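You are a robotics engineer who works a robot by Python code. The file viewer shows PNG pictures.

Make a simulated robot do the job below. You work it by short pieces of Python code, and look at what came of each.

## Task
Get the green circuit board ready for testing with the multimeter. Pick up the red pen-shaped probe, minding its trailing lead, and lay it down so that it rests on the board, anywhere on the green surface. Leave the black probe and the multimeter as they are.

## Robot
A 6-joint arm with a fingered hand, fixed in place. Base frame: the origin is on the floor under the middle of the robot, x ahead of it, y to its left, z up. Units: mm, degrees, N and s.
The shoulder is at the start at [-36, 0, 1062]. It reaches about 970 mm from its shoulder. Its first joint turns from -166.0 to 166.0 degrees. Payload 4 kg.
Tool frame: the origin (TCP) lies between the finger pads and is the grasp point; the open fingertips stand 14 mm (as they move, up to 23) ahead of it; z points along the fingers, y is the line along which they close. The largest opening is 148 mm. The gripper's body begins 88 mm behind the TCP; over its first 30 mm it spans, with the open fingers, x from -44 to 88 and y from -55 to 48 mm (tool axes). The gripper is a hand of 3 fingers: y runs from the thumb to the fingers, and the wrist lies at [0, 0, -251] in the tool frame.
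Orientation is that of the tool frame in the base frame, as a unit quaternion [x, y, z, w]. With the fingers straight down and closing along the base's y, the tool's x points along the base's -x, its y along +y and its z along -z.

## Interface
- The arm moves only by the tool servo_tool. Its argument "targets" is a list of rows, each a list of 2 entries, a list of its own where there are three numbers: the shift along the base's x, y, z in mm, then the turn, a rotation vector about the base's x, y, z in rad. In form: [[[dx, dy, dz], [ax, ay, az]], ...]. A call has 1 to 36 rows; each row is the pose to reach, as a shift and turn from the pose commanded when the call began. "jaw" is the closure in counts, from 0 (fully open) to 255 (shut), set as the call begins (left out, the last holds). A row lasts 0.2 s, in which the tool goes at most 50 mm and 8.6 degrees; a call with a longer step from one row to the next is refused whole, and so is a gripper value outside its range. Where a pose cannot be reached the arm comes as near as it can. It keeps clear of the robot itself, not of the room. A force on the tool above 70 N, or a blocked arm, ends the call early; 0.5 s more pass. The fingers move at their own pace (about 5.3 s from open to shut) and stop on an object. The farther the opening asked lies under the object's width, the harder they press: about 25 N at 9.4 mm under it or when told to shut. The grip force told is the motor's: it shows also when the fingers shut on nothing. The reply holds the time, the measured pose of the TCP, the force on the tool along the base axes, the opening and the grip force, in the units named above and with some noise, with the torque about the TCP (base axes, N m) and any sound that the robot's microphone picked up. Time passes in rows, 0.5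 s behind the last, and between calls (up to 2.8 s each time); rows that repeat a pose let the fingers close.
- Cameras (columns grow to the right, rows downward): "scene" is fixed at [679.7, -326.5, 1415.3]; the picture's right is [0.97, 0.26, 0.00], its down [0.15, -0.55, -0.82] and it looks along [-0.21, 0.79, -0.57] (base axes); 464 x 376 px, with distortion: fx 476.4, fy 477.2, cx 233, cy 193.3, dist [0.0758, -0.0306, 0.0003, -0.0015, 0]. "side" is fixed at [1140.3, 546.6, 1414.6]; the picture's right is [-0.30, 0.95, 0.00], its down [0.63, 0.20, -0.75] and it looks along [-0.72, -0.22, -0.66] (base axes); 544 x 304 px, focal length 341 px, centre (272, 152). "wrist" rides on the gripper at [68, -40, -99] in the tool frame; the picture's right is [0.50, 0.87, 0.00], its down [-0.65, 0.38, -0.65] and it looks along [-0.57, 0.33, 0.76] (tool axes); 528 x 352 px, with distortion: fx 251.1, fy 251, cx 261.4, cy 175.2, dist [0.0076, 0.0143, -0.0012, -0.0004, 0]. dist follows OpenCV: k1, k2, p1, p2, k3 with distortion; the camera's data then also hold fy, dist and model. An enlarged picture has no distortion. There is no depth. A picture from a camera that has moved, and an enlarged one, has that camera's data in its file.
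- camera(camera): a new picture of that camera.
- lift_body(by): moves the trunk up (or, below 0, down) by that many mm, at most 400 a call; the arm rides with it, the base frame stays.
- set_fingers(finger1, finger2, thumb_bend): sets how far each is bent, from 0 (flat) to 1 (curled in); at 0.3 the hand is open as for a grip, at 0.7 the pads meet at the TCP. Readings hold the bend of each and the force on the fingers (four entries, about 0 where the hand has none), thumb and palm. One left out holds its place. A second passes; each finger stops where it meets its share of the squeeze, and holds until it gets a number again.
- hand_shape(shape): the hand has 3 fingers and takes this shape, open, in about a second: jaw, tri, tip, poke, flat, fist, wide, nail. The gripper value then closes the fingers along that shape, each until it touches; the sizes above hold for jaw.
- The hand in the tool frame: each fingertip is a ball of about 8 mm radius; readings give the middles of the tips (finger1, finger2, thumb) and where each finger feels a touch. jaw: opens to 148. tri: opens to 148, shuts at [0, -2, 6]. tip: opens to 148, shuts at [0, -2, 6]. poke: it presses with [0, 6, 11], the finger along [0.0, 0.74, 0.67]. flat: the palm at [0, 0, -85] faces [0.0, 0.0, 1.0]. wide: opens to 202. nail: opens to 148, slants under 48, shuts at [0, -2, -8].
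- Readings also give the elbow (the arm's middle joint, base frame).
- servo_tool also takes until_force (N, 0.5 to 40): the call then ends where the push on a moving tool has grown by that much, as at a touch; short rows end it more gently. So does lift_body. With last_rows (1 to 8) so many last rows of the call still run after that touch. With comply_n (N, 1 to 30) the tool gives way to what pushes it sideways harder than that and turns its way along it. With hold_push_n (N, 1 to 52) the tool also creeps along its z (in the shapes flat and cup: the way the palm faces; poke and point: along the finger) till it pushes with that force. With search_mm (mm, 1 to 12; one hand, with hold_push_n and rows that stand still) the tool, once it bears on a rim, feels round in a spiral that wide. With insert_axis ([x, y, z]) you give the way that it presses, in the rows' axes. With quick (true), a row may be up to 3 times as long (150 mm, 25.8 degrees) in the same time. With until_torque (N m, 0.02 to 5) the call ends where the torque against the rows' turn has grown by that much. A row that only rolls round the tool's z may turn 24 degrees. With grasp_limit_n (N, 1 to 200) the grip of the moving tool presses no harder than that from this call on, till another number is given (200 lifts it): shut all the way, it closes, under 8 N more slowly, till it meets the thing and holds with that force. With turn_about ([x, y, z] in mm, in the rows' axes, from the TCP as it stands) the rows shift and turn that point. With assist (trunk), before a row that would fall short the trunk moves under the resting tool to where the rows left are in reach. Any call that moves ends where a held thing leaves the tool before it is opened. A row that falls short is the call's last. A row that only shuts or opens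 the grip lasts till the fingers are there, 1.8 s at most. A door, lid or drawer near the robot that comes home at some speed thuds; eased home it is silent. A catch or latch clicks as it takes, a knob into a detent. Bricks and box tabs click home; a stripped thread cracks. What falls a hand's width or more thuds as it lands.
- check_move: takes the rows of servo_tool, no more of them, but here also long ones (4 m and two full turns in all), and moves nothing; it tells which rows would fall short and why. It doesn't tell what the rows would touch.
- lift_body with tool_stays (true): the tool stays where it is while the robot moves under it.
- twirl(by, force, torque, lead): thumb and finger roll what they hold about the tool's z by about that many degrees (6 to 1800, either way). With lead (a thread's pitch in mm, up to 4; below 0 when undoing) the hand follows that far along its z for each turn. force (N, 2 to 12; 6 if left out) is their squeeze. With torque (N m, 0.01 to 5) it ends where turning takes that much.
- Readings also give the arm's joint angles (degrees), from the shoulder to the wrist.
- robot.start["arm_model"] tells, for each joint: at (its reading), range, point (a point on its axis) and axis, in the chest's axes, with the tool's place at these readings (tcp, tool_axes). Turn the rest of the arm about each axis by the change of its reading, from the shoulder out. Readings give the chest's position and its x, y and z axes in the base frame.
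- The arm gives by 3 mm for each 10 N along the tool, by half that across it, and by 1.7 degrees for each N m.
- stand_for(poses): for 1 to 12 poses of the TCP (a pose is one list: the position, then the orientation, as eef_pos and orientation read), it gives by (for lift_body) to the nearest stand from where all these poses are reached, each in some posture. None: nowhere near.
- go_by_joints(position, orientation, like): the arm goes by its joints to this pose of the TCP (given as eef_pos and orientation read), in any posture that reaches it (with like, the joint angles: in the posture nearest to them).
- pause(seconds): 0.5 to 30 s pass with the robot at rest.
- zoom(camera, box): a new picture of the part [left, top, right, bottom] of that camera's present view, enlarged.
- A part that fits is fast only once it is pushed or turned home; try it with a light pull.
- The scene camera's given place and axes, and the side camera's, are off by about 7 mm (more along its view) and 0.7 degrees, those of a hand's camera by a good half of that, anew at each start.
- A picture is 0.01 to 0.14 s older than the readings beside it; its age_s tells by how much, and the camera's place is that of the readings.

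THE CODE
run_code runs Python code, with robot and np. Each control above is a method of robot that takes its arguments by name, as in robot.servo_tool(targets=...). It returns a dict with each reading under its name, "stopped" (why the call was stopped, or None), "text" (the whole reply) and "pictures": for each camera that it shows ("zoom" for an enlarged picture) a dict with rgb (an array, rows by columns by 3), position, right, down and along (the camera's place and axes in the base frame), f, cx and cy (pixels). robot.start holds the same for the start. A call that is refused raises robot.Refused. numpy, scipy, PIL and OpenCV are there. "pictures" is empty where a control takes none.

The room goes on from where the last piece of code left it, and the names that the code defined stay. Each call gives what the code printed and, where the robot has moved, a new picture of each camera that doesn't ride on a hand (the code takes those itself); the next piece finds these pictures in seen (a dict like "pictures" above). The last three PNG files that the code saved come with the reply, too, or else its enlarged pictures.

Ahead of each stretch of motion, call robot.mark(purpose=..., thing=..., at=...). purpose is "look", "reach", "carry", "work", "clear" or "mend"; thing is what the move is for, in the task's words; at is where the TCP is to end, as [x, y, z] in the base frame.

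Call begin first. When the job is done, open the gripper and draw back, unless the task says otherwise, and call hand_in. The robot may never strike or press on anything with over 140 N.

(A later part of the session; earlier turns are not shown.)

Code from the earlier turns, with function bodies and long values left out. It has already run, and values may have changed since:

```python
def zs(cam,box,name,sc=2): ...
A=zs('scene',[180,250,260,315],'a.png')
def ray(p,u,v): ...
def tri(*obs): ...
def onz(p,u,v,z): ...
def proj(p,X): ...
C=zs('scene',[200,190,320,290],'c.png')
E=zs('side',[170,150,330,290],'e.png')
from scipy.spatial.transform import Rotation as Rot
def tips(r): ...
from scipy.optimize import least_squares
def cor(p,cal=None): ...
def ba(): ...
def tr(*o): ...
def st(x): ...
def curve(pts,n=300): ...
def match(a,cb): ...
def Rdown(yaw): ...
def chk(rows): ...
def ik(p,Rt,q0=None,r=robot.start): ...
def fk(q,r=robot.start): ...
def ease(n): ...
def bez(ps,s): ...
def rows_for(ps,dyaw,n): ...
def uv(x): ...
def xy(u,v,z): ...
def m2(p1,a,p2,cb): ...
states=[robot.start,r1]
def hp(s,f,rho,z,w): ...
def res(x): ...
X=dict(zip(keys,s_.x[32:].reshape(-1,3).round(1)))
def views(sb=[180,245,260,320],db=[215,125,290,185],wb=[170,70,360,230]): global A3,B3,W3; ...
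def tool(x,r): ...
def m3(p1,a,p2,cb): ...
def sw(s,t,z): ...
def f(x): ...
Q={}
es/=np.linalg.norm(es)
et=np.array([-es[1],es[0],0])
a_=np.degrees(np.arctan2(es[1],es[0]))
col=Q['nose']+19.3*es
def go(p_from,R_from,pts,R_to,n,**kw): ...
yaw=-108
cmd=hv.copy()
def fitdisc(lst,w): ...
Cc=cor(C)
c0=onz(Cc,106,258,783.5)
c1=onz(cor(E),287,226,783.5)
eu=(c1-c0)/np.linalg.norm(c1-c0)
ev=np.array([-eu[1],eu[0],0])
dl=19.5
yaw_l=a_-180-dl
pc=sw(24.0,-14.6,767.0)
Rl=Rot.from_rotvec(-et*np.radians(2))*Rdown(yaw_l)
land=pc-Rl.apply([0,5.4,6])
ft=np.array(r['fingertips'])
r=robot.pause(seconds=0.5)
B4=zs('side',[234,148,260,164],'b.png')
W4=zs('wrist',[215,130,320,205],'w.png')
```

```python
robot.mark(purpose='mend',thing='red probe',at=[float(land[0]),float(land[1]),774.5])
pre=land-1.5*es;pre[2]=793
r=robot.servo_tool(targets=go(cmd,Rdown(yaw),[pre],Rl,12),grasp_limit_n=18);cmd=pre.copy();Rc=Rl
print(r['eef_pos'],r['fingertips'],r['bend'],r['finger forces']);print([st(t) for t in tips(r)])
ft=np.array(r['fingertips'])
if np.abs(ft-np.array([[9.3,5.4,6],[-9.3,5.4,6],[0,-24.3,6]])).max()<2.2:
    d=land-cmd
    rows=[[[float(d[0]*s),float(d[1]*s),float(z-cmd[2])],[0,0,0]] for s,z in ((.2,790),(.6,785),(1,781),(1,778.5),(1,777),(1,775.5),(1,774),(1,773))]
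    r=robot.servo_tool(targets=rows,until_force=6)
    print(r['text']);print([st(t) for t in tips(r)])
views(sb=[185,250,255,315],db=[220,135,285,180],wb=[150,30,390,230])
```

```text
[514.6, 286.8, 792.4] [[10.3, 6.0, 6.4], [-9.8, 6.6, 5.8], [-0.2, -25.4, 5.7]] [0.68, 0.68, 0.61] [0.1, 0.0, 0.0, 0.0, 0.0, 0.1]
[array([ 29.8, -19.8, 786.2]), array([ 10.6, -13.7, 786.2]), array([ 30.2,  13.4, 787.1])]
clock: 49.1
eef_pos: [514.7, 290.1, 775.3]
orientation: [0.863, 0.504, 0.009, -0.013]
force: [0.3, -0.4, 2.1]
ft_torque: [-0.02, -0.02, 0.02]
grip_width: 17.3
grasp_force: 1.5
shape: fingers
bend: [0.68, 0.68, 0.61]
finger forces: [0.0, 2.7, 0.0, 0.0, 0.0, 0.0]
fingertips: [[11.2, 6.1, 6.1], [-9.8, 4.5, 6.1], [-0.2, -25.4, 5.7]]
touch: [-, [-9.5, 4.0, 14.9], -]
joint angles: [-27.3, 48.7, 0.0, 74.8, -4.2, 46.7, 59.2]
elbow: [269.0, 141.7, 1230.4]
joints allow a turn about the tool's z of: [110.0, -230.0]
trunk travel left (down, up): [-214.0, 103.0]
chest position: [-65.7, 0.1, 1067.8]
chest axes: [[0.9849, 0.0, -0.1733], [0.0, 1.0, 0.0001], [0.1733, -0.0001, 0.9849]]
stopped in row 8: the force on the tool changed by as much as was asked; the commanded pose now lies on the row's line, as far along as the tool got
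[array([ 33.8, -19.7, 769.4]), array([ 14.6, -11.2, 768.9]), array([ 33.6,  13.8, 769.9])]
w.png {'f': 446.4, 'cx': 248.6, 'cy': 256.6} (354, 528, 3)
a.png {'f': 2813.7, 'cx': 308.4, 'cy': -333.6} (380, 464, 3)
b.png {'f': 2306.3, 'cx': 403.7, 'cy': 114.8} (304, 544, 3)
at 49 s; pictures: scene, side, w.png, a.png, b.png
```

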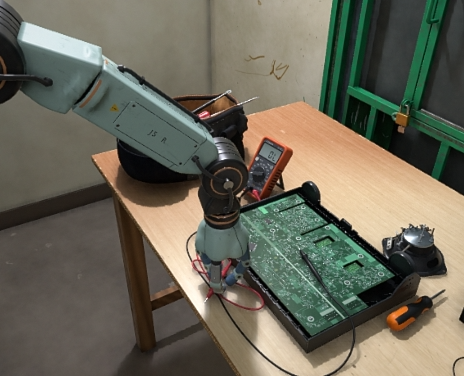

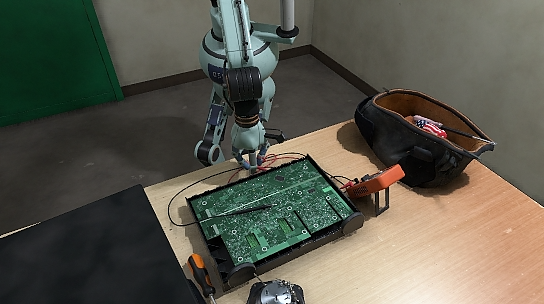

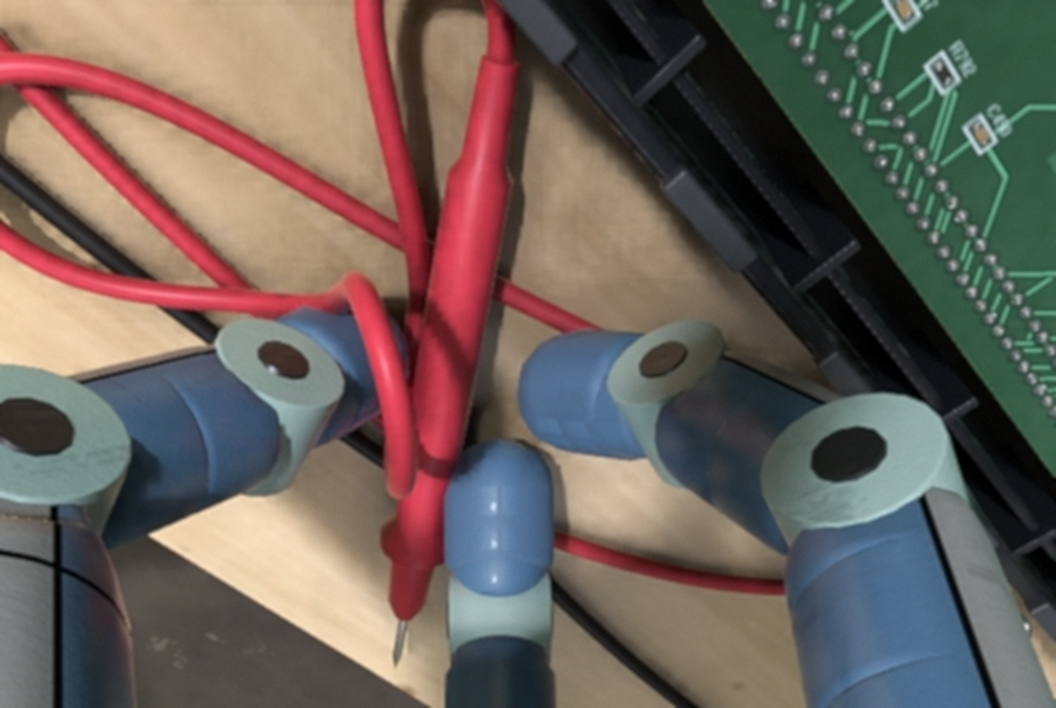

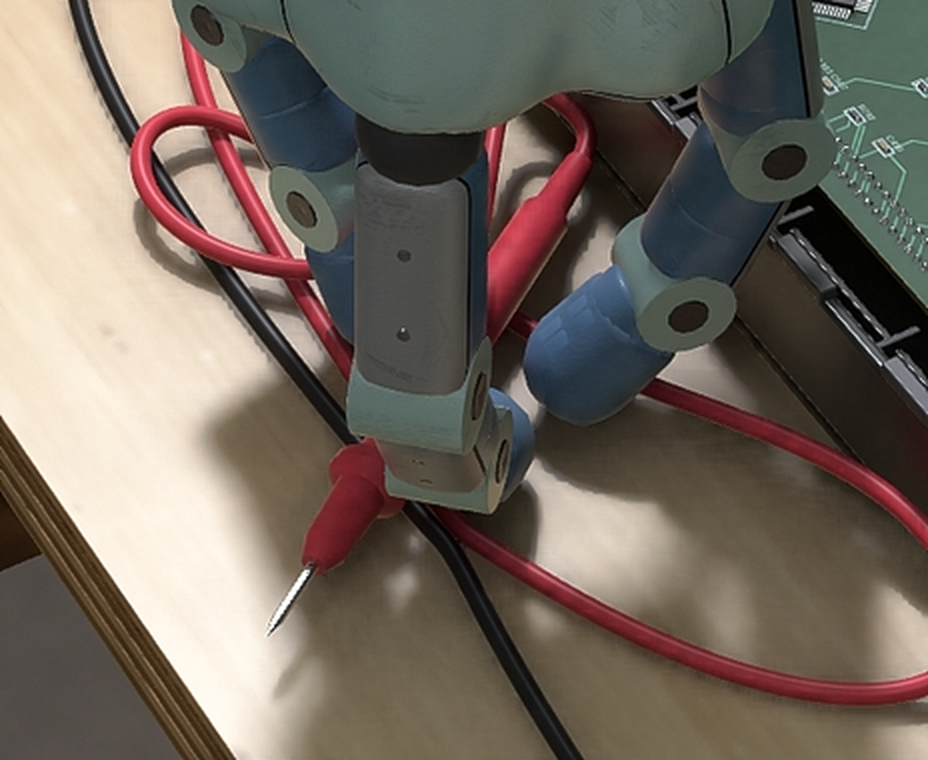

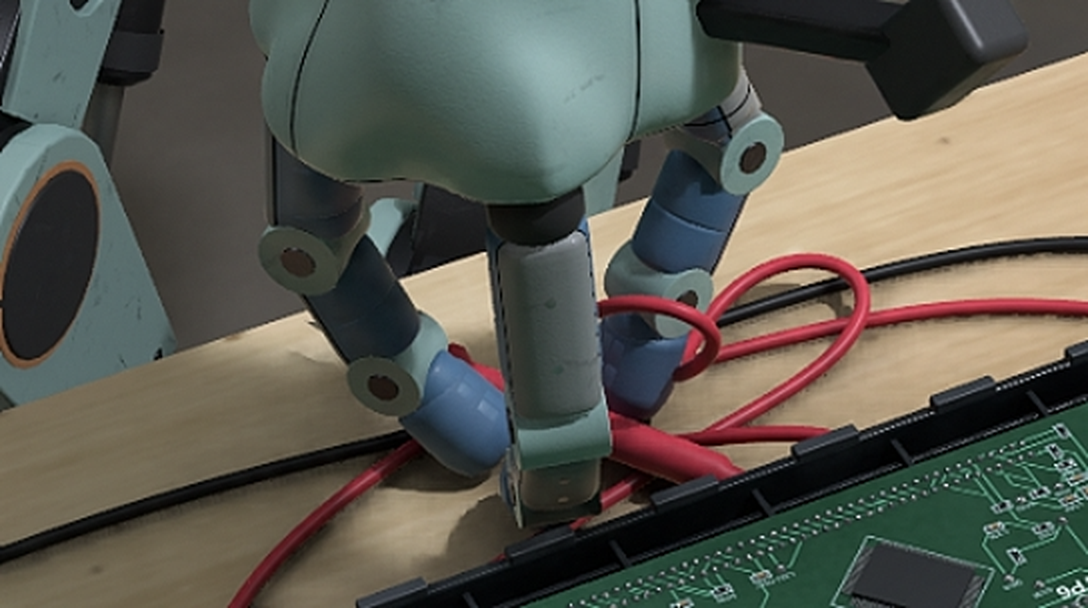

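```python
yaw=a_-180-4;Rn=Rdown(yaw)
p=np.array(r['eef_pos']);f2=np.array([-9.8,5.5,6.])
tgt=p+Rc.apply(f2)-Rn.apply(f2)+0.6*es+0.6*et+[0,0,-0.3];print(tgt,[st(tgt+Rn.apply(t)) for t in r['fingertips']])
robot.mark(purpose='mend',thing='red probe',at=[float(a) for a in tgt])
r=robot.servo_tool(targets=go(p,Rc,[tgt],Rn,5));Rc=Rn
print(r['text']);print([st(t) for t in tips(r)])
if r['eef_pos'][2]<775.9 and r['force'][2]<12:
    r=robot.set_fingers(thumb_bend=0.69)
    print(r['text']);print([st(t) for t in tips(r)])
views(sb=[185,250,255,315],db=[220,135,285,180],wb=[150,30,390,230])
```

```text
[511.24488183 290.60022109 774.61718414] [array([ 35.8, -13.6, 768.5]), array([ 14.9, -10.6, 768.5]), array([ 26.6,  18.6, 768.9])]
clock: 50.6
eef_pos: [509.8, 289.9, 775.2]
orientation: [0.787, 0.617, 0.0, -0.001]
force: [0.5, -0.7, 2.3]
ft_torque: [0.01, 0.03, 0.04]
grip_width: 17.0
grasp_force: 0.2
shape: fingers
bend: [0.68, 0.69, 0.6]
finger forces: [0.1, 0.3, 0.0, 0.0, 0.0, 0.1]
fingertips: [[10.2, 5.9, 6.1], [-9.4, 2.5, 5.2], [0.3, -24.0, 4.6]]
joint angles: [-28.1, 49.0, 0.0, 74.2, -6.2, 48.1, 45.6]
elbow: [268.9, 144.7, 1230.5]
joints allow a turn about the tool's z of: [120.0, -210.0]
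trunk travel left (down, up): [-214.0, 103.0]
chest position: [-65.6, 0.1, 1067.9]
chest axes: [[0.9849, 0.0, -0.1734], [0.0, 1.0, 0.0001], [0.1734, -0.0001, 0.9849]]
[array([ 33.8, -12. , 769.1]), array([ 14.5,  -7.3, 770. ]), array([ 26. ,  18.5, 770.6])]
clock: 51.9
eef_pos: [509.9, 289.7, 777.9]
orientation: [0.787, 0.617, -0.001, -0.003]
force: [-2.7, -0.8, 5.0]
mean force: [-2.7, 0.19, 6.79]
ft_torque: [0.03, 0.06, 0.04]
grip_width: 9.4
grasp_force: 8.9
shape: fingers
bend: [0.66, 0.67, 0.7]
finger forces: [5.7, 8.4, 0.1, 0.1, 3.1, 0.0]
fingertips: [[11.7, 9.0, 7.7], [-8.5, 11.1, 7.2], [-0.6, -12.6, 7.9]]
touch: [[10.8, 4.4, 8.3], [-8.8, 6.1, 8.1], [0.4, -14.6, 16.8]]
joint angles: [-28.1, 48.9, 0.0, 74.2, -5.9, 48.4, 45.5]
elbow: [267.2, 144.4, 1227.6]
trunk travel left (down, up): [-214.0, 103.0]
chest position: [-65.5, -0.2, 1066.6]
chest axes: [[0.9849, 0.0, -0.1728], [0.0, 1.0, 0.0003], [0.1728, -0.0002, 0.9849]]
[array([ 35. , -15.3, 770.2]), array([ 14.7, -16. , 770.6]), array([ 24.2,   7.1, 770.1])]
w.png {'f': 446.4, 'cx': 248.6, 'cy': 256.6} (354, 528, 3)
a.png {'f': 2813.7, 'cx': 308.4, 'cy': -333.6} (380, 464, 3)
b.png {'f': 2306.3, 'cx': 403.7, 'cy': 114.8} (304, 544, 3)
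at 53 s; pictures: scene, side, w.png, a.png, b.png
```

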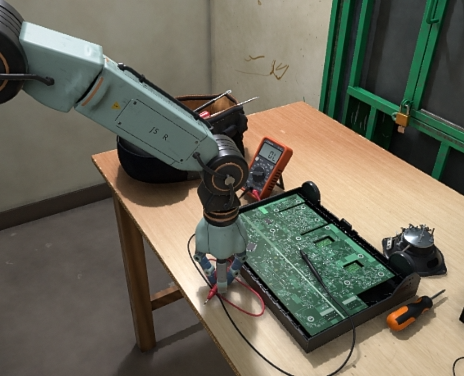

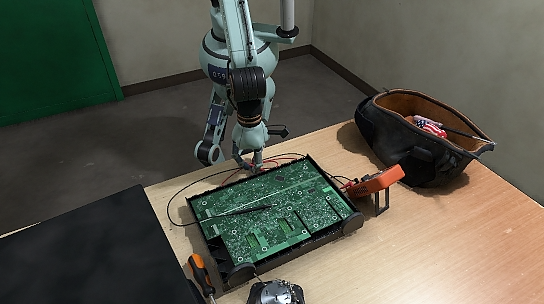

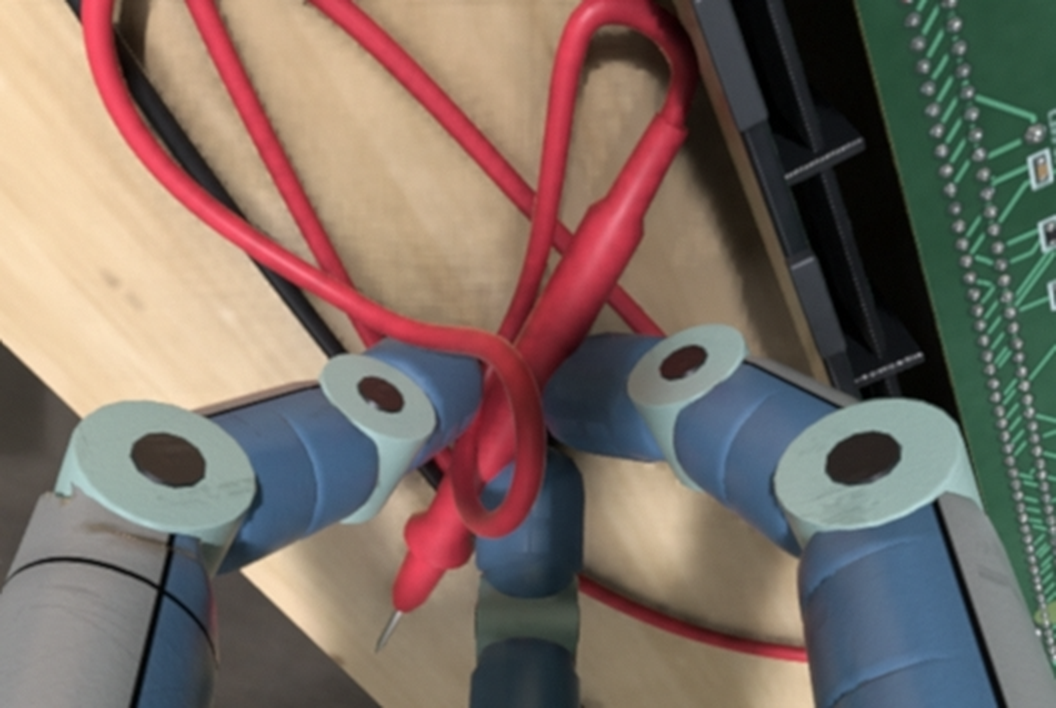

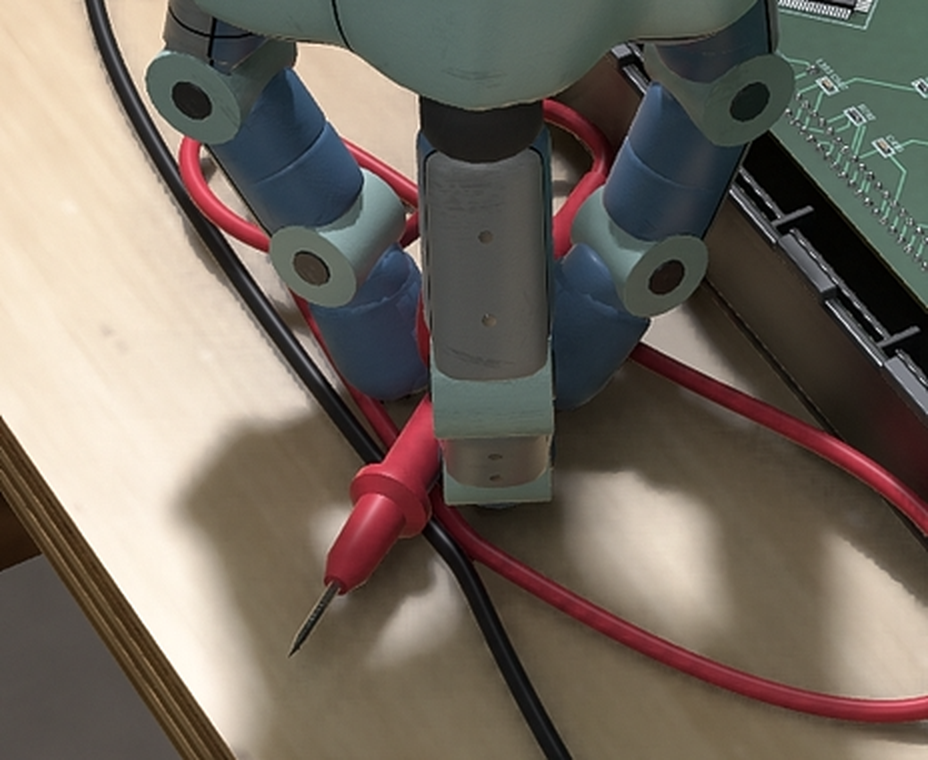

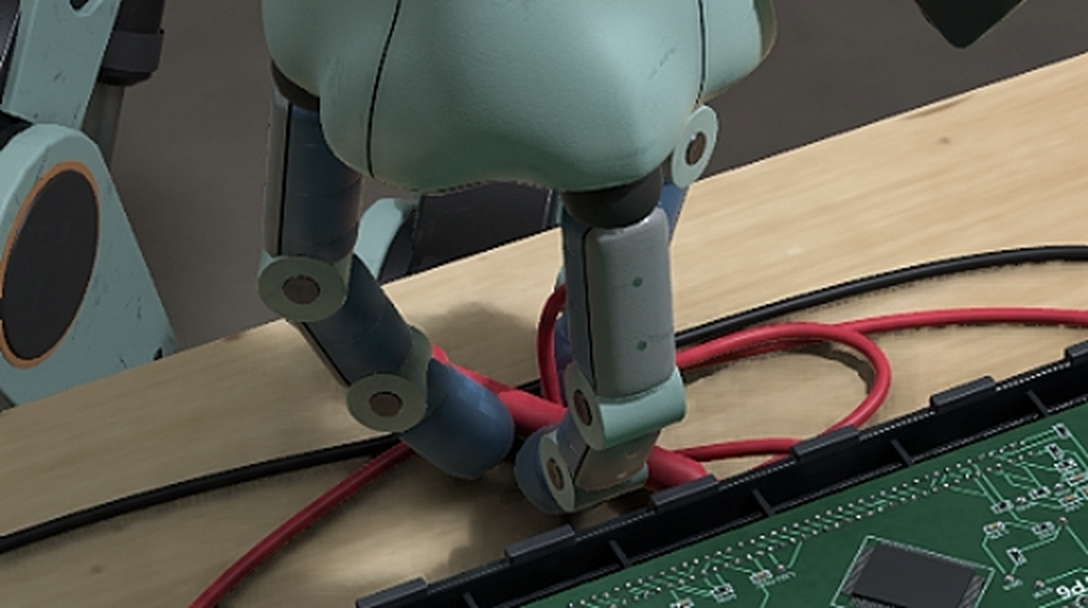

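```python
for n,o in {'tip':[(W3,375,655),(A3,289,658)],'nose':[(W3,404,606),(A3,337,583)],'collar':[(W3,438,541),(A3,390,498)],'bend':[(W3,616,218),(B3,685,480)]}.items():
    x,e=tr(*o);print(n,x,e,tool(x,r),uv(x))
print(uv(onz(cor(W3),672,120,769)))
W4=zs('wrist',[215,105,320,205],'w.png');W4['cam']='wrist'
A4=zs('scene',[200,260,240,300],'a.png');A4['cam']='scene'
B4=zs('side',[240,148,272,168],'b.png');B4['cam']='side'
```

```text
tip [500.3 228.6 767.3] [2.1, 2.1] [-61.6   5.3  10.4] [ 177.2 -111.3  767.3]
nose [502.9 244.4 767.6] [2.0, 2.0] [-45.7   4.1  10.2] [168.  -98.3 767.6]
collar [505.5 262.8 767.9] [1.5, 1.5] [-27.2   2.2   9.9] [156.8 -83.4 767.9]
bend [516.  325.5 767.8] [1.0, 1.0] [36.2 -2.6 10.2] [120.1 -31.5 767.8]
[110.9 -19.7 769. ]
w.png {'f': 889.6, 'cx': 242.2, 'cy': 248.4} (354, 528, 3)
a.png {'f': 4564.4, 'cx': 356.0, 'cy': -636.4} (380, 464, 3)
b.png {'f': 5189.1, 'cx': 515.2, 'cy': 60.8} (304, 544, 3)
at 55 s; pictures: w.png, a.png, b.png
```

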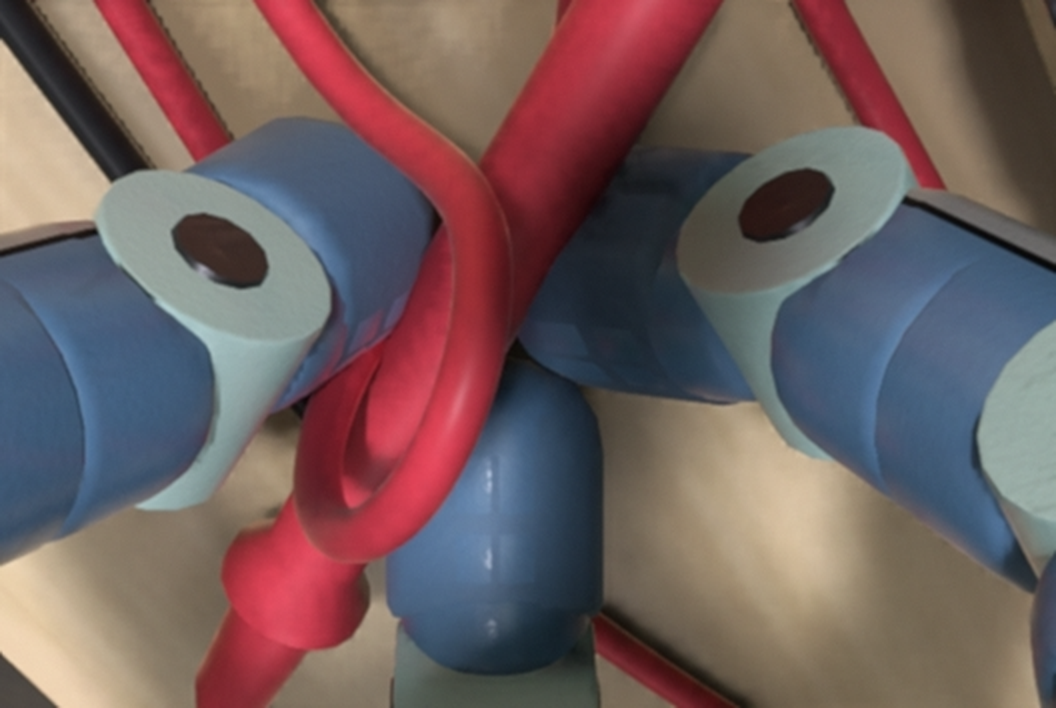

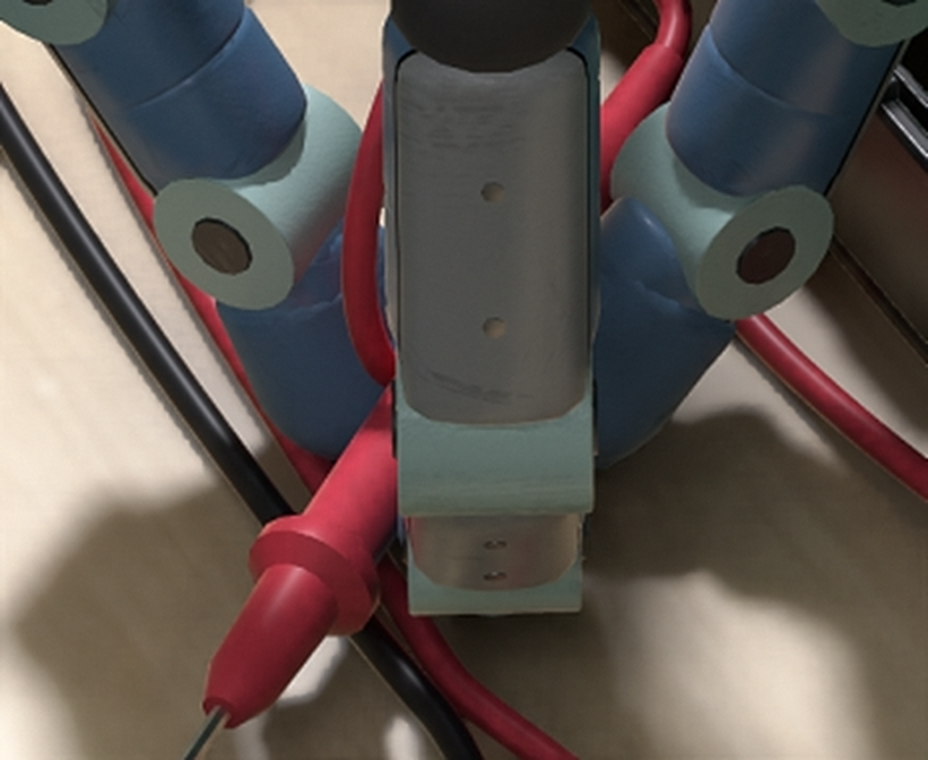

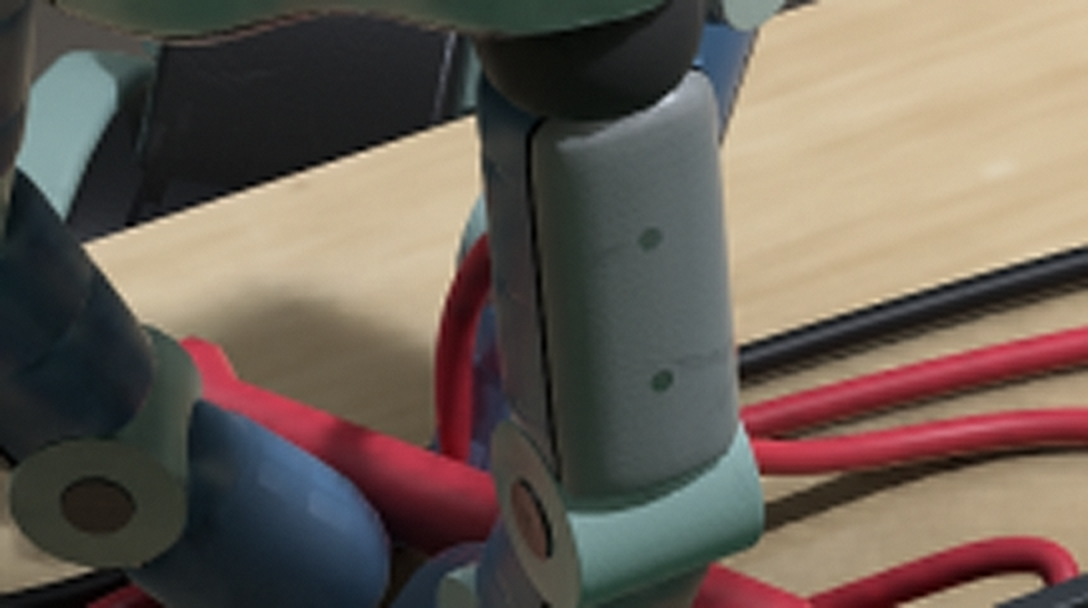

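```python
r=robot.pause(seconds=0.5);print(r['text'])
views(sb=[185,250,255,315],db=[220,135,285,180],wb=[150,30,390,230])
```

```text
clock: 55.3
eef_pos: [511.2, 291.4, 776.0]
orientation: [0.787, 0.617, 0.001, 0.0]
force: [1.7, -0.6, 3.4]
mean force: [-0.05, -0.45, 3.86]
ft_torque: [-0.05, 0.04, 0.02]
grip_width: 2.2
grasp_force: 2.7
shape: fingers
bend: [0.67, 0.68, 0.7]
finger forces: [0.1, 4.1, 0.1, 0.0, 0.7, 0.1]
fingertips: [[11.3, 7.7, 4.8], [-10.0, 6.1, 6.8], [0.6, -3.6, 4.7]]
touch: [-, [-9.0, 4.5, 16.3], [0.6, -3.4, -5.6]]
joint angles: [-28.1, 49.0, 0.0, 74.2, -6.2, 48.2, 45.7]
elbow: [268.1, 147.3, 1227.6]
trunk travel left (down, up): [-214.0, 103.0]
chest position: [-65.6, -0.5, 1066.3]
chest axes: [[0.9848, 0.0, -0.1734], [0.0, 1.0, 0.0002], [0.1734, -0.0002, 0.9848]]
w.png {'f': 446.4, 'cx': 248.6, 'cy': 256.6} (354, 528, 3)
a.png {'f': 2813.7, 'cx': 308.4, 'cy': -333.6} (380, 464, 3)
b.png {'f': 2306.3, 'cx': 403.7, 'cy': 114.8} (304, 544, 3)
at 56 s; pictures: scene, side, w.png, a.png, b.png
```

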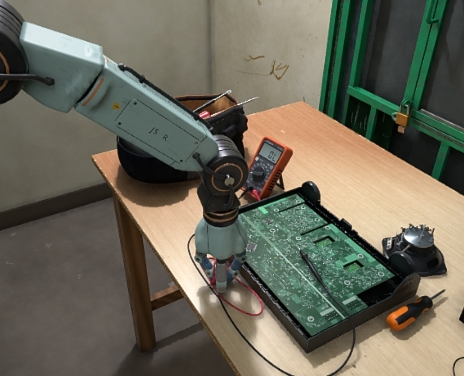

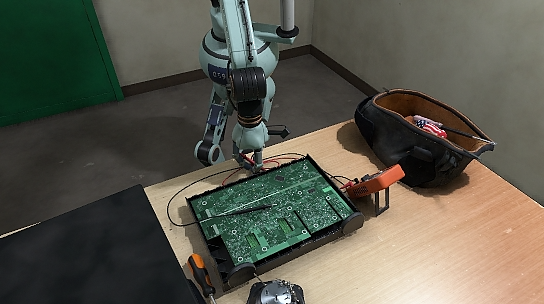

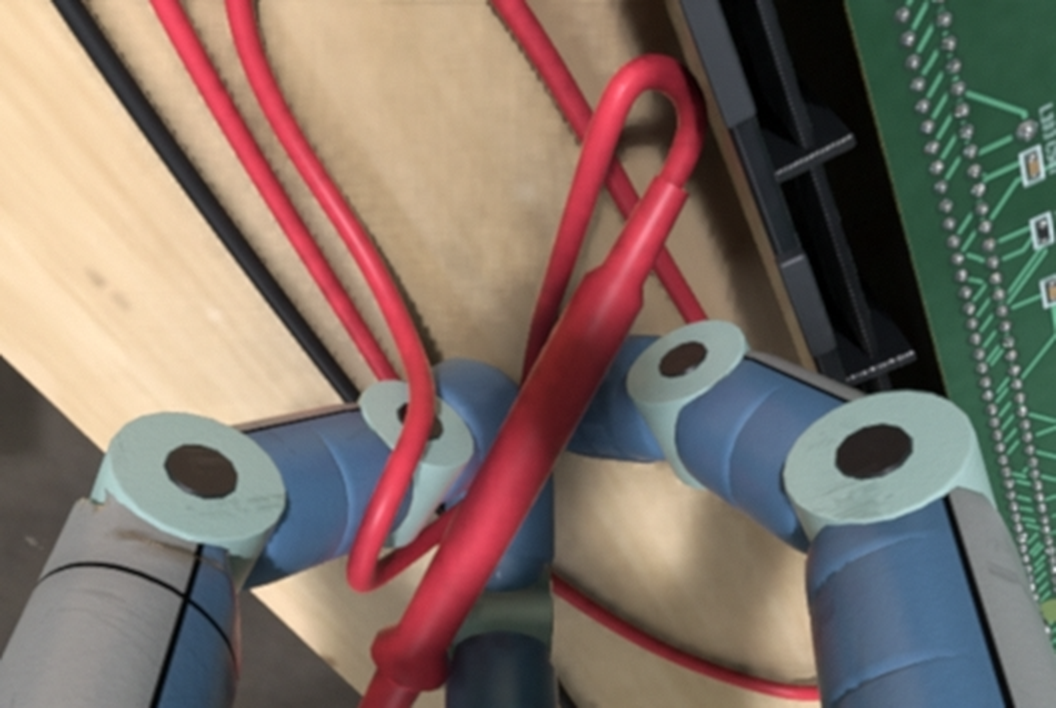

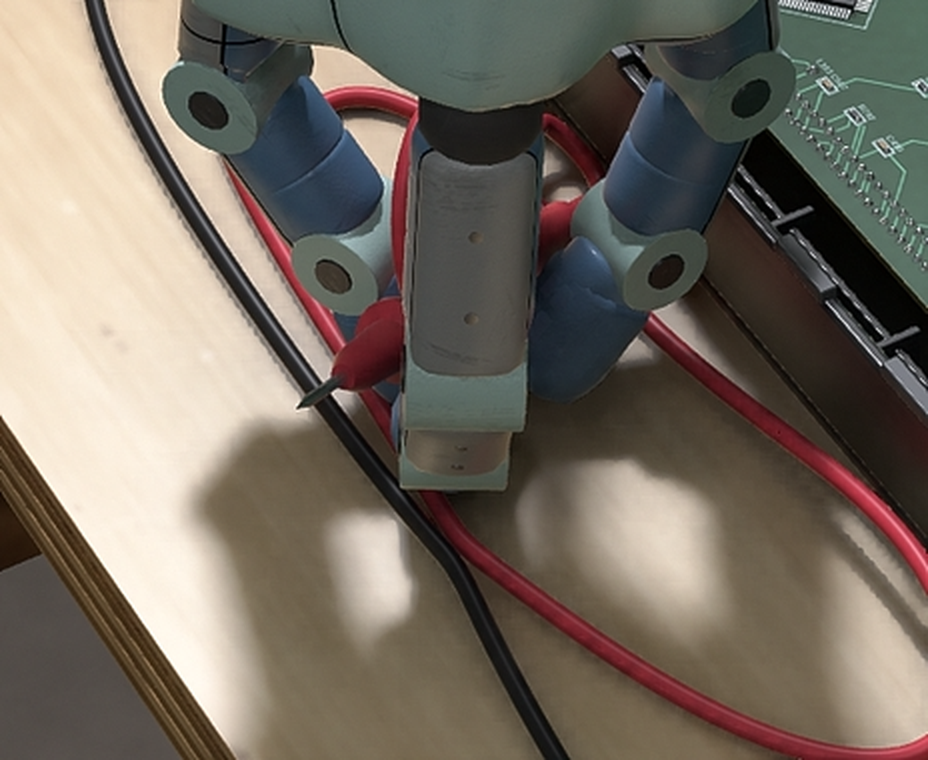

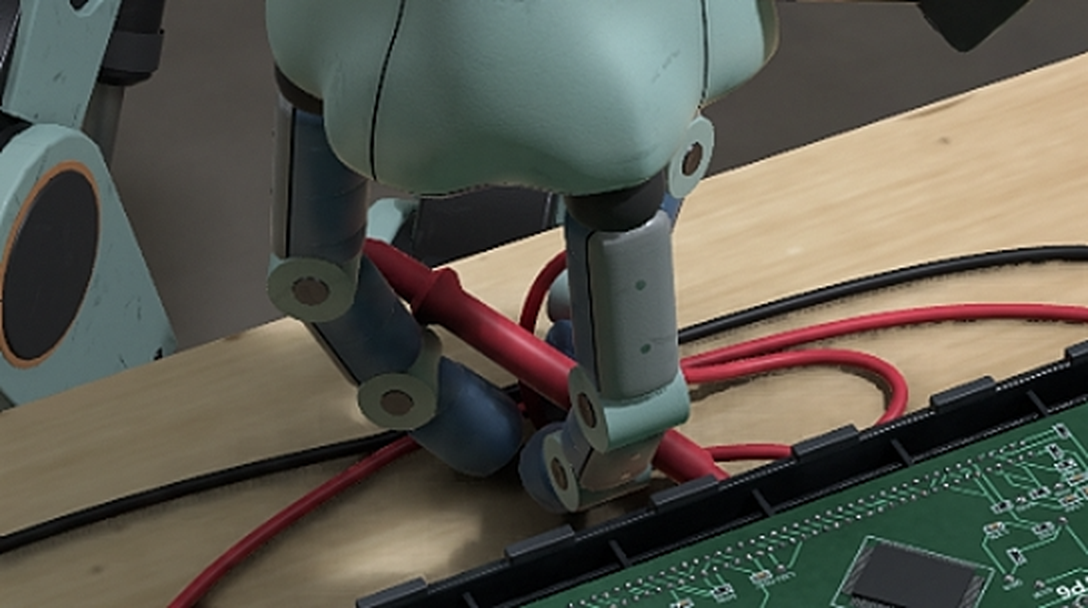

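```python
for n,o in {'collar':[(W3,410,659),(B3,435,294)],'bend':[(W3,613,290),(B3,690,462)]}.items():
    x,e=tr(*o);Q[n]=x;print(n,x,e,tool(x,r),uv(x))
ax=Q['bend']-Q['collar'];print(np.linalg.norm(ax));ax/=np.linalg.norm(ax);print(ax,np.degrees(np.arcsin(ax[2])))
print('tip pred',proj(cor(A3),Q['collar']-34.6*ax),'seen 297,408; rear',Q['collar']+77*ax,proj(cor(W3),Q['collar']+77*ax),uv(Q['collar']+77*ax))
W4=zs('wrist',[90,0,440,290],'w.png');W4['cam']='wrist'
A4=zs('scene',[200,255,245,300],'a.png');A4['cam']='scene'
B4=zs('side',[238,145,280,170],'b.png');B4['cam']='side'
```

```text
collar [505.4 267.  795.6] [1.9, 1.9] [-25.    0.2 -19.6] [153.8 -80.5 795.6]
bend [517.9 324.2 776.5] [2.4, 2.4] [33.5 -1.3 -0.4] [122.4 -31.1 776.5]
61.58652450008849
[ 0.20296648  0.92877461 -0.31013278] -18.06723255696717
tip pred [296.62462671 445.15758643] seen 297,408; rear [521.02841884 338.51564463 771.71977601] [681.37653516 157.30960869] [114.5 -18.7 771.7]
w.png {'f': 308.3, 'cx': 259.5, 'cy': 213.1} (354, 528, 3)
a.png {'f': 4056.3, 'cx': 321.1, 'cy': -523.2} (380, 464, 3)
b.png {'f': 4151.3, 'cx': 430.1, 'cy': 85.1} (304, 544, 3)
at 56 s; pictures: w.png, a.png, b.png
```

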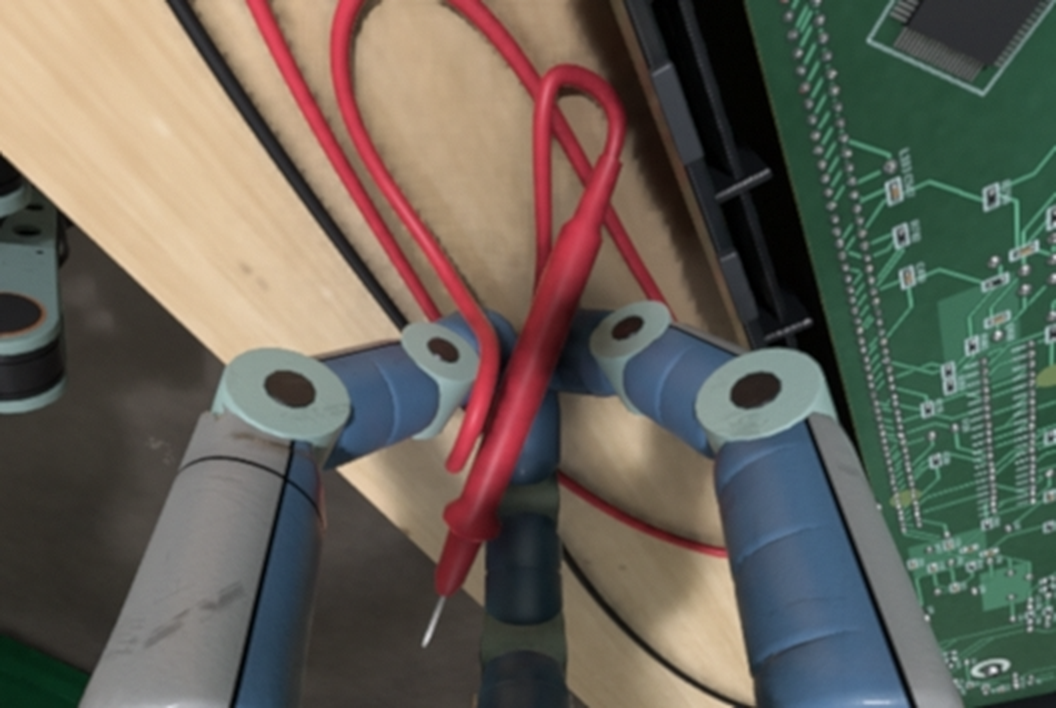

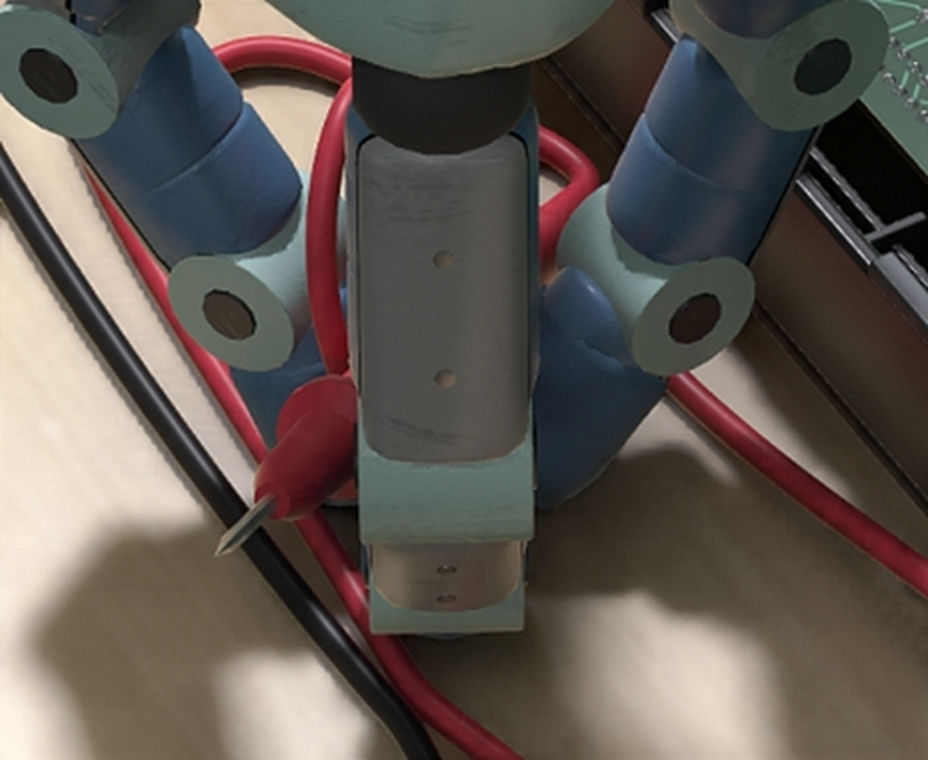

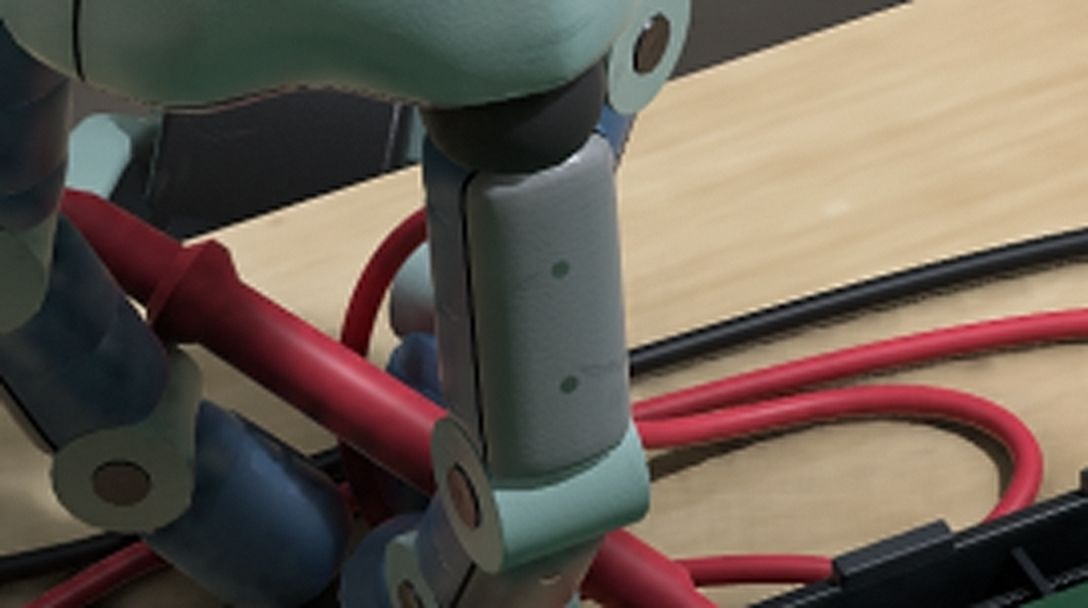

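```python
p=np.array([511.2,290.8,774.8]);tgt=p-7*ev;tgt[2]=815
Rn=Rot.from_rotvec(-et*np.radians(10))*Rc
robot.mark(purpose='carry',thing='red probe',at=[float(a) for a in tgt])
rv=(Rn*Rc.inv()).as_rotvec();d=tgt-p
rows=[[[float(d[0]*s2),float(d[1]*s2),float(d[2]*s)],[float(a) for a in rv*s2]] for s,s2 in ((.05,0),(.14,.04),(.26,.2),(.4,.4),(.55,.6),(.7,.78),(.83,.9),(.94,.97),(1,1))]
r=robot.servo_tool(targets=rows);cmd=tgt.copy();Rc=Rn
print(r['text'])
views(sb=[170,225,270,325],db=[210,120,300,185],wb=[90,0,440,290])
```

```text
clock: 58.6
eef_pos: [506.1, 286.2, 814.8]
orientation: [0.784, 0.614, 0.065, -0.058]
force: [-0.1, 0.3, 0.2]
ft_torque: [-0.02, 0.03, 0.02]
grip_width: 4.1
grasp_force: 0.1
shape: fingers
bend: [0.68, 0.68, 0.69]
finger forces: [0.1, 0.0, 0.0, 0.0, 0.1, 0.0]
fingertips: [[9.6, 5.7, 6.1], [-9.8, 6.2, 5.9], [-0.2, -10.1, 5.9]]
joint angles: [-24.8, 40.9, 0.0, 83.8, 6.2, 40.8, 33.6]
elbow: [254.9, 114.8, 1274.0]
joints allow a turn about the tool's z of: [140.0, -200.0]
trunk travel left (down, up): [-214.0, 103.0]
chest position: [-65.6, -0.2, 1066.3]
chest axes: [[0.9848, 0.0, -0.1734], [0.0, 1.0, -0.0001], [0.1734, 0.0001, 0.9848]]
w.png {'f': 308.3, 'cx': 259.5, 'cy': 213.1} (354, 528, 3)
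a.png {'f': 1828.0, 'cx': 281.4, 'cy': -121.4} (380, 464, 3)
b.png {'f': 1596.7, 'cx': 351.5, 'cy': 149.7} (304, 544, 3)
at 59 s; pictures: scene, side, w.png, a.png, b.png
```

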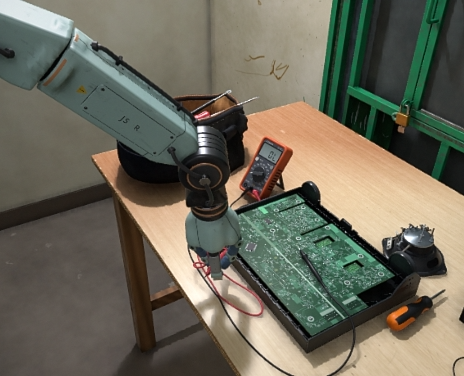

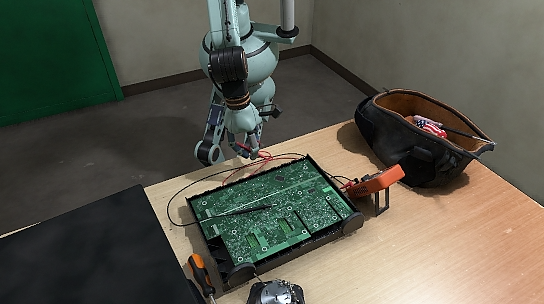

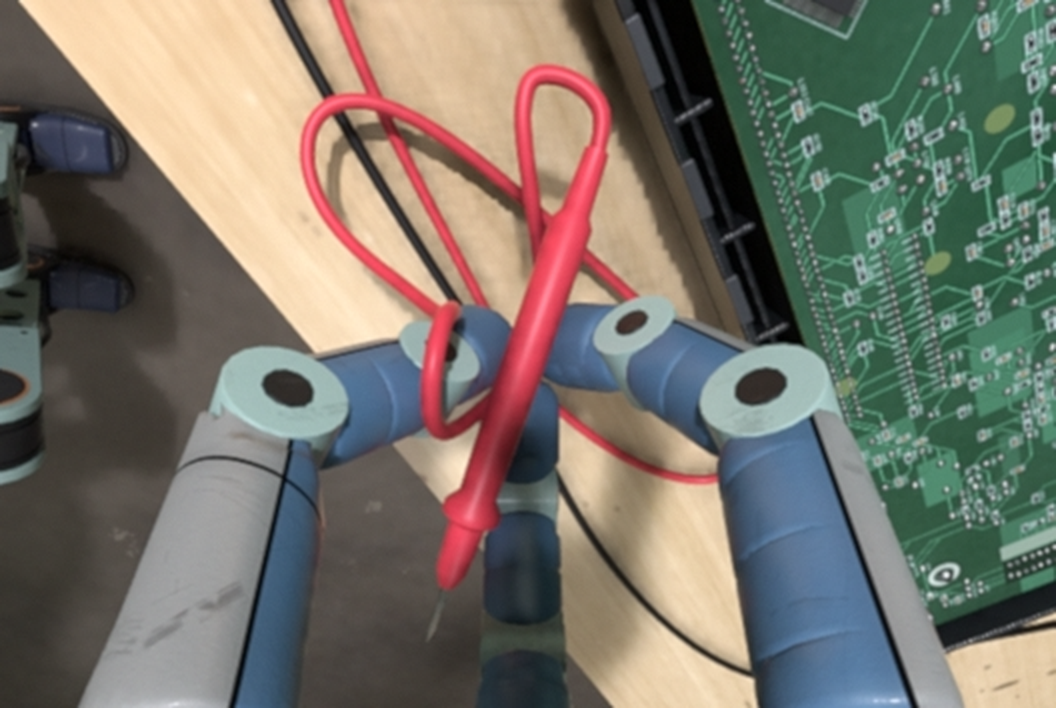

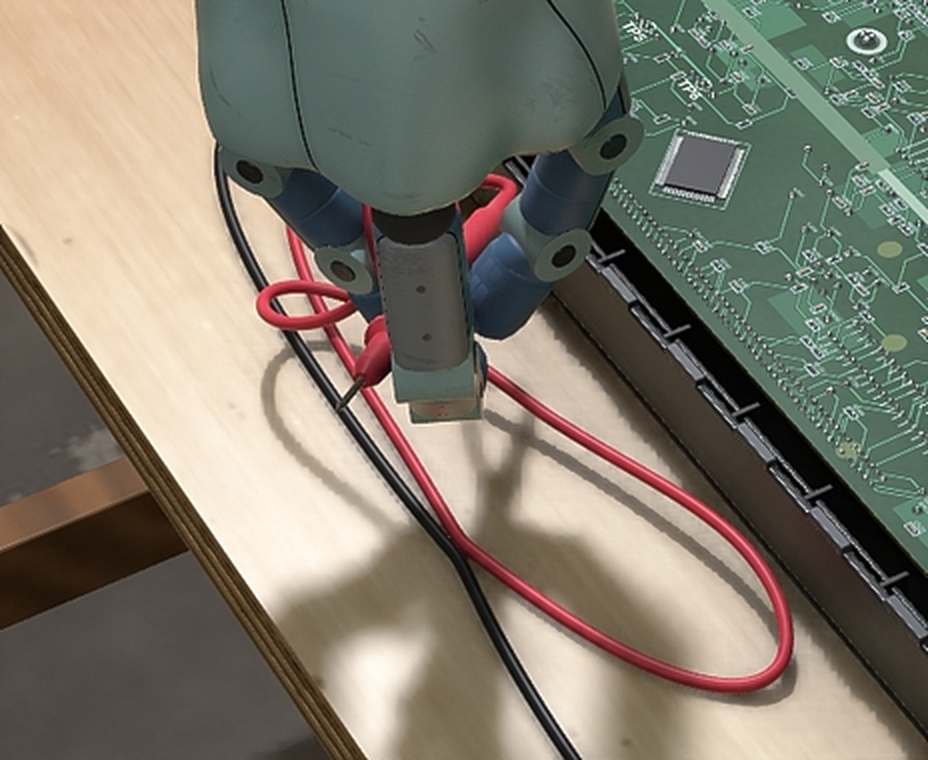

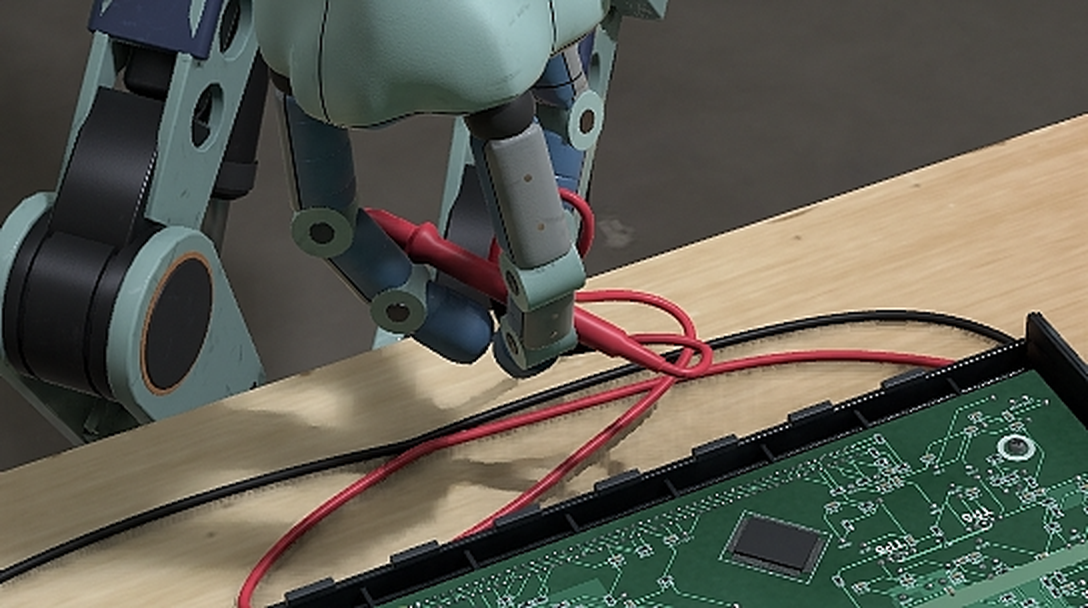

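```python
for n,o in {'tip':[(W3,427,642),(A3,335,413)],'nose':[(W3,447,586),(A3,364,378)],'collar':[(W3,471,512),(B3,425,243)],'bend':[(W3,573,217),(B3,612,341)],'rear':[(W3,596,148),(B3,664,364)]}.items():
    x,e=tr(*o);Q[n]=x;print(n,x,e,tool(x,r),uv(x))
Rn=Rot.from_euler('z',24,degrees=True)*Rc
over=xy(98,60,826)
rows=go(cmd,Rc,[cmd+[0,0,45],xy(108,40,872),over],Rn,20)
print(uv(cmd),over,robot.check_move(targets=rows+[[[float(a) for a in xy(98,60,798)-cmd],rows[-1][1]]])['text'])
print([uv(cmd+np.array(q[0])).round().tolist() for q in rows[::2]])
for n in ('tip','collar','bend','rear'):print(n,uv(over+Rn.apply(tool(Q[n],r))))
```

```text
tip [497.4 226.  836.1] [0.1, 0.1] [-55.9   5.7 -31.5] [ 177.  -115.2  836.1]
nose [499.1 241.2 832.5] [0.2, 0.2] [-41.6   3.7 -25.3] [ 167.5 -103.2  832.5]
collar [500.4 260.7 827.4] [1.1, 1.1] [-23.5   0.4 -16.9] [154.7 -88.5 827.4]
bend [506.4 321.  810. ] [1.0, 1.0] [32.5 -8.  10.7] [116.5 -41.5 810. ]
rear [507.2 335.2 806.3] [0.6, 0.6] [ 45.6 -10.5  16.8] [107.  -30.8 806.3]
[141.1 -66.5 815. ] [564.81423648 406.01271021 826.        ] every row is in reach
fingertips at the last pose, as now bent (base frame): [[568.0, 417.0, 793.0], [571.0, 398.0, 790.0], [554.0, 405.0, 792.0]]
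[[141.0, -66.0, 816.0], [141.0, -65.0, 823.0], [139.0, -60.0, 834.0], [134.0, -46.0, 845.0], [128.0, -24.0, 853.0], [119.0, 2.0, 855.0], [111.0, 27.0, 852.0], [104.0, 45.0, 843.0], [100.0, 55.0, 834.0], [98.0, 60.0, 827.0]]
tip [151.   30.2 847.3]
collar [119.7  45.5 838.6]
bend [ 65.6  72.8 821.2]
rear [ 52.7  78.7 817.5]
at 59 s; pictures: scene, side
```

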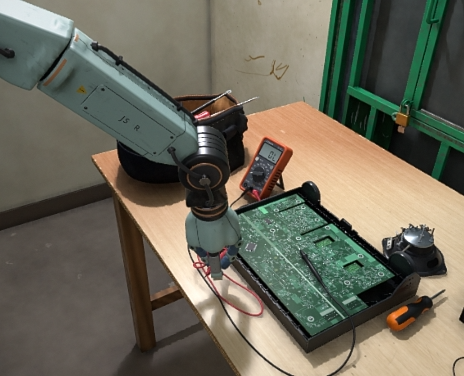

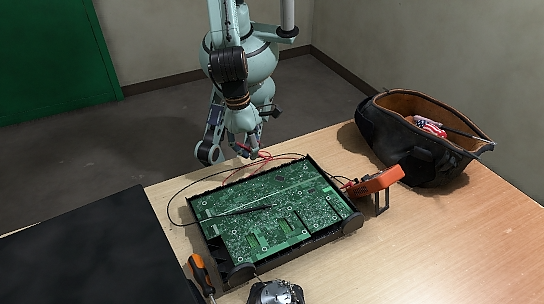

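```python
Rn=Rot.from_euler('z',24,degrees=True)*Rot.from_rotvec(-et*np.radians(2))*Rc
over=xy(98,62,822)
robot.mark(purpose='carry',thing='red probe',at=[float(a) for a in xy(98,62,800)])
rows=go(cmd,Rc,[cmd+[0,0,36],xy(108,40,860),over],Rn,22)
r=robot.servo_tool(targets=rows);cmd=over.copy();Rc=Rn
print(r['text'])
views(sb=[175,190,315,320],db=[220,130,350,215],wb=[90,0,440,290])
```

```text
clock: 60.6
eef_pos: [514.5, 300.8, 835.7]
orientation: [0.751, 0.654, 0.065, -0.068]
force: [-0.1, 0.0, -0.3]
ft_torque: [-0.01, 0.01, -0.02]
grip_width: 4.1
grasp_force: 0.2
shape: fingers
bend: [0.68, 0.68, 0.69]
finger forces: [0.3, 0.0, 0.0, 0.1, 0.0, 0.0]
fingertips: [[9.6, 5.7, 6.1], [-9.8, 6.2, 5.9], [-0.2, -10.1, 5.9]]
joint angles: [-25.4, 41.4, 0.0, 78.8, 7.3, 46.1, 28.0]
elbow: [255.8, 119.6, 1273.8]
joints allow a turn about the tool's z of: [140.0, -200.0]
trunk travel left (down, up): [-214.0, 103.0]
chest position: [-65.5, -0.3, 1066.3]
chest axes: [[0.9848, 0.0, -0.1735], [0.0, 1.0, 0.0], [0.1735, 0.0, 0.9848]]
stopped in row 8: the held thing left the tool; the commanded pose is now the measured one
w.png {'f': 308.3, 'cx': 259.5, 'cy': 213.1} (354, 528, 3)
a.png {'f': 1403.4, 'cx': 196.6, 'cy': 9.5} (380, 464, 3)
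b.png {'f': 1221.0, 'cx': 225.5, 'cy': 78.7} (304, 544, 3)
at 61 s; pictures: scene, side, w.png, a.png, b.png
```

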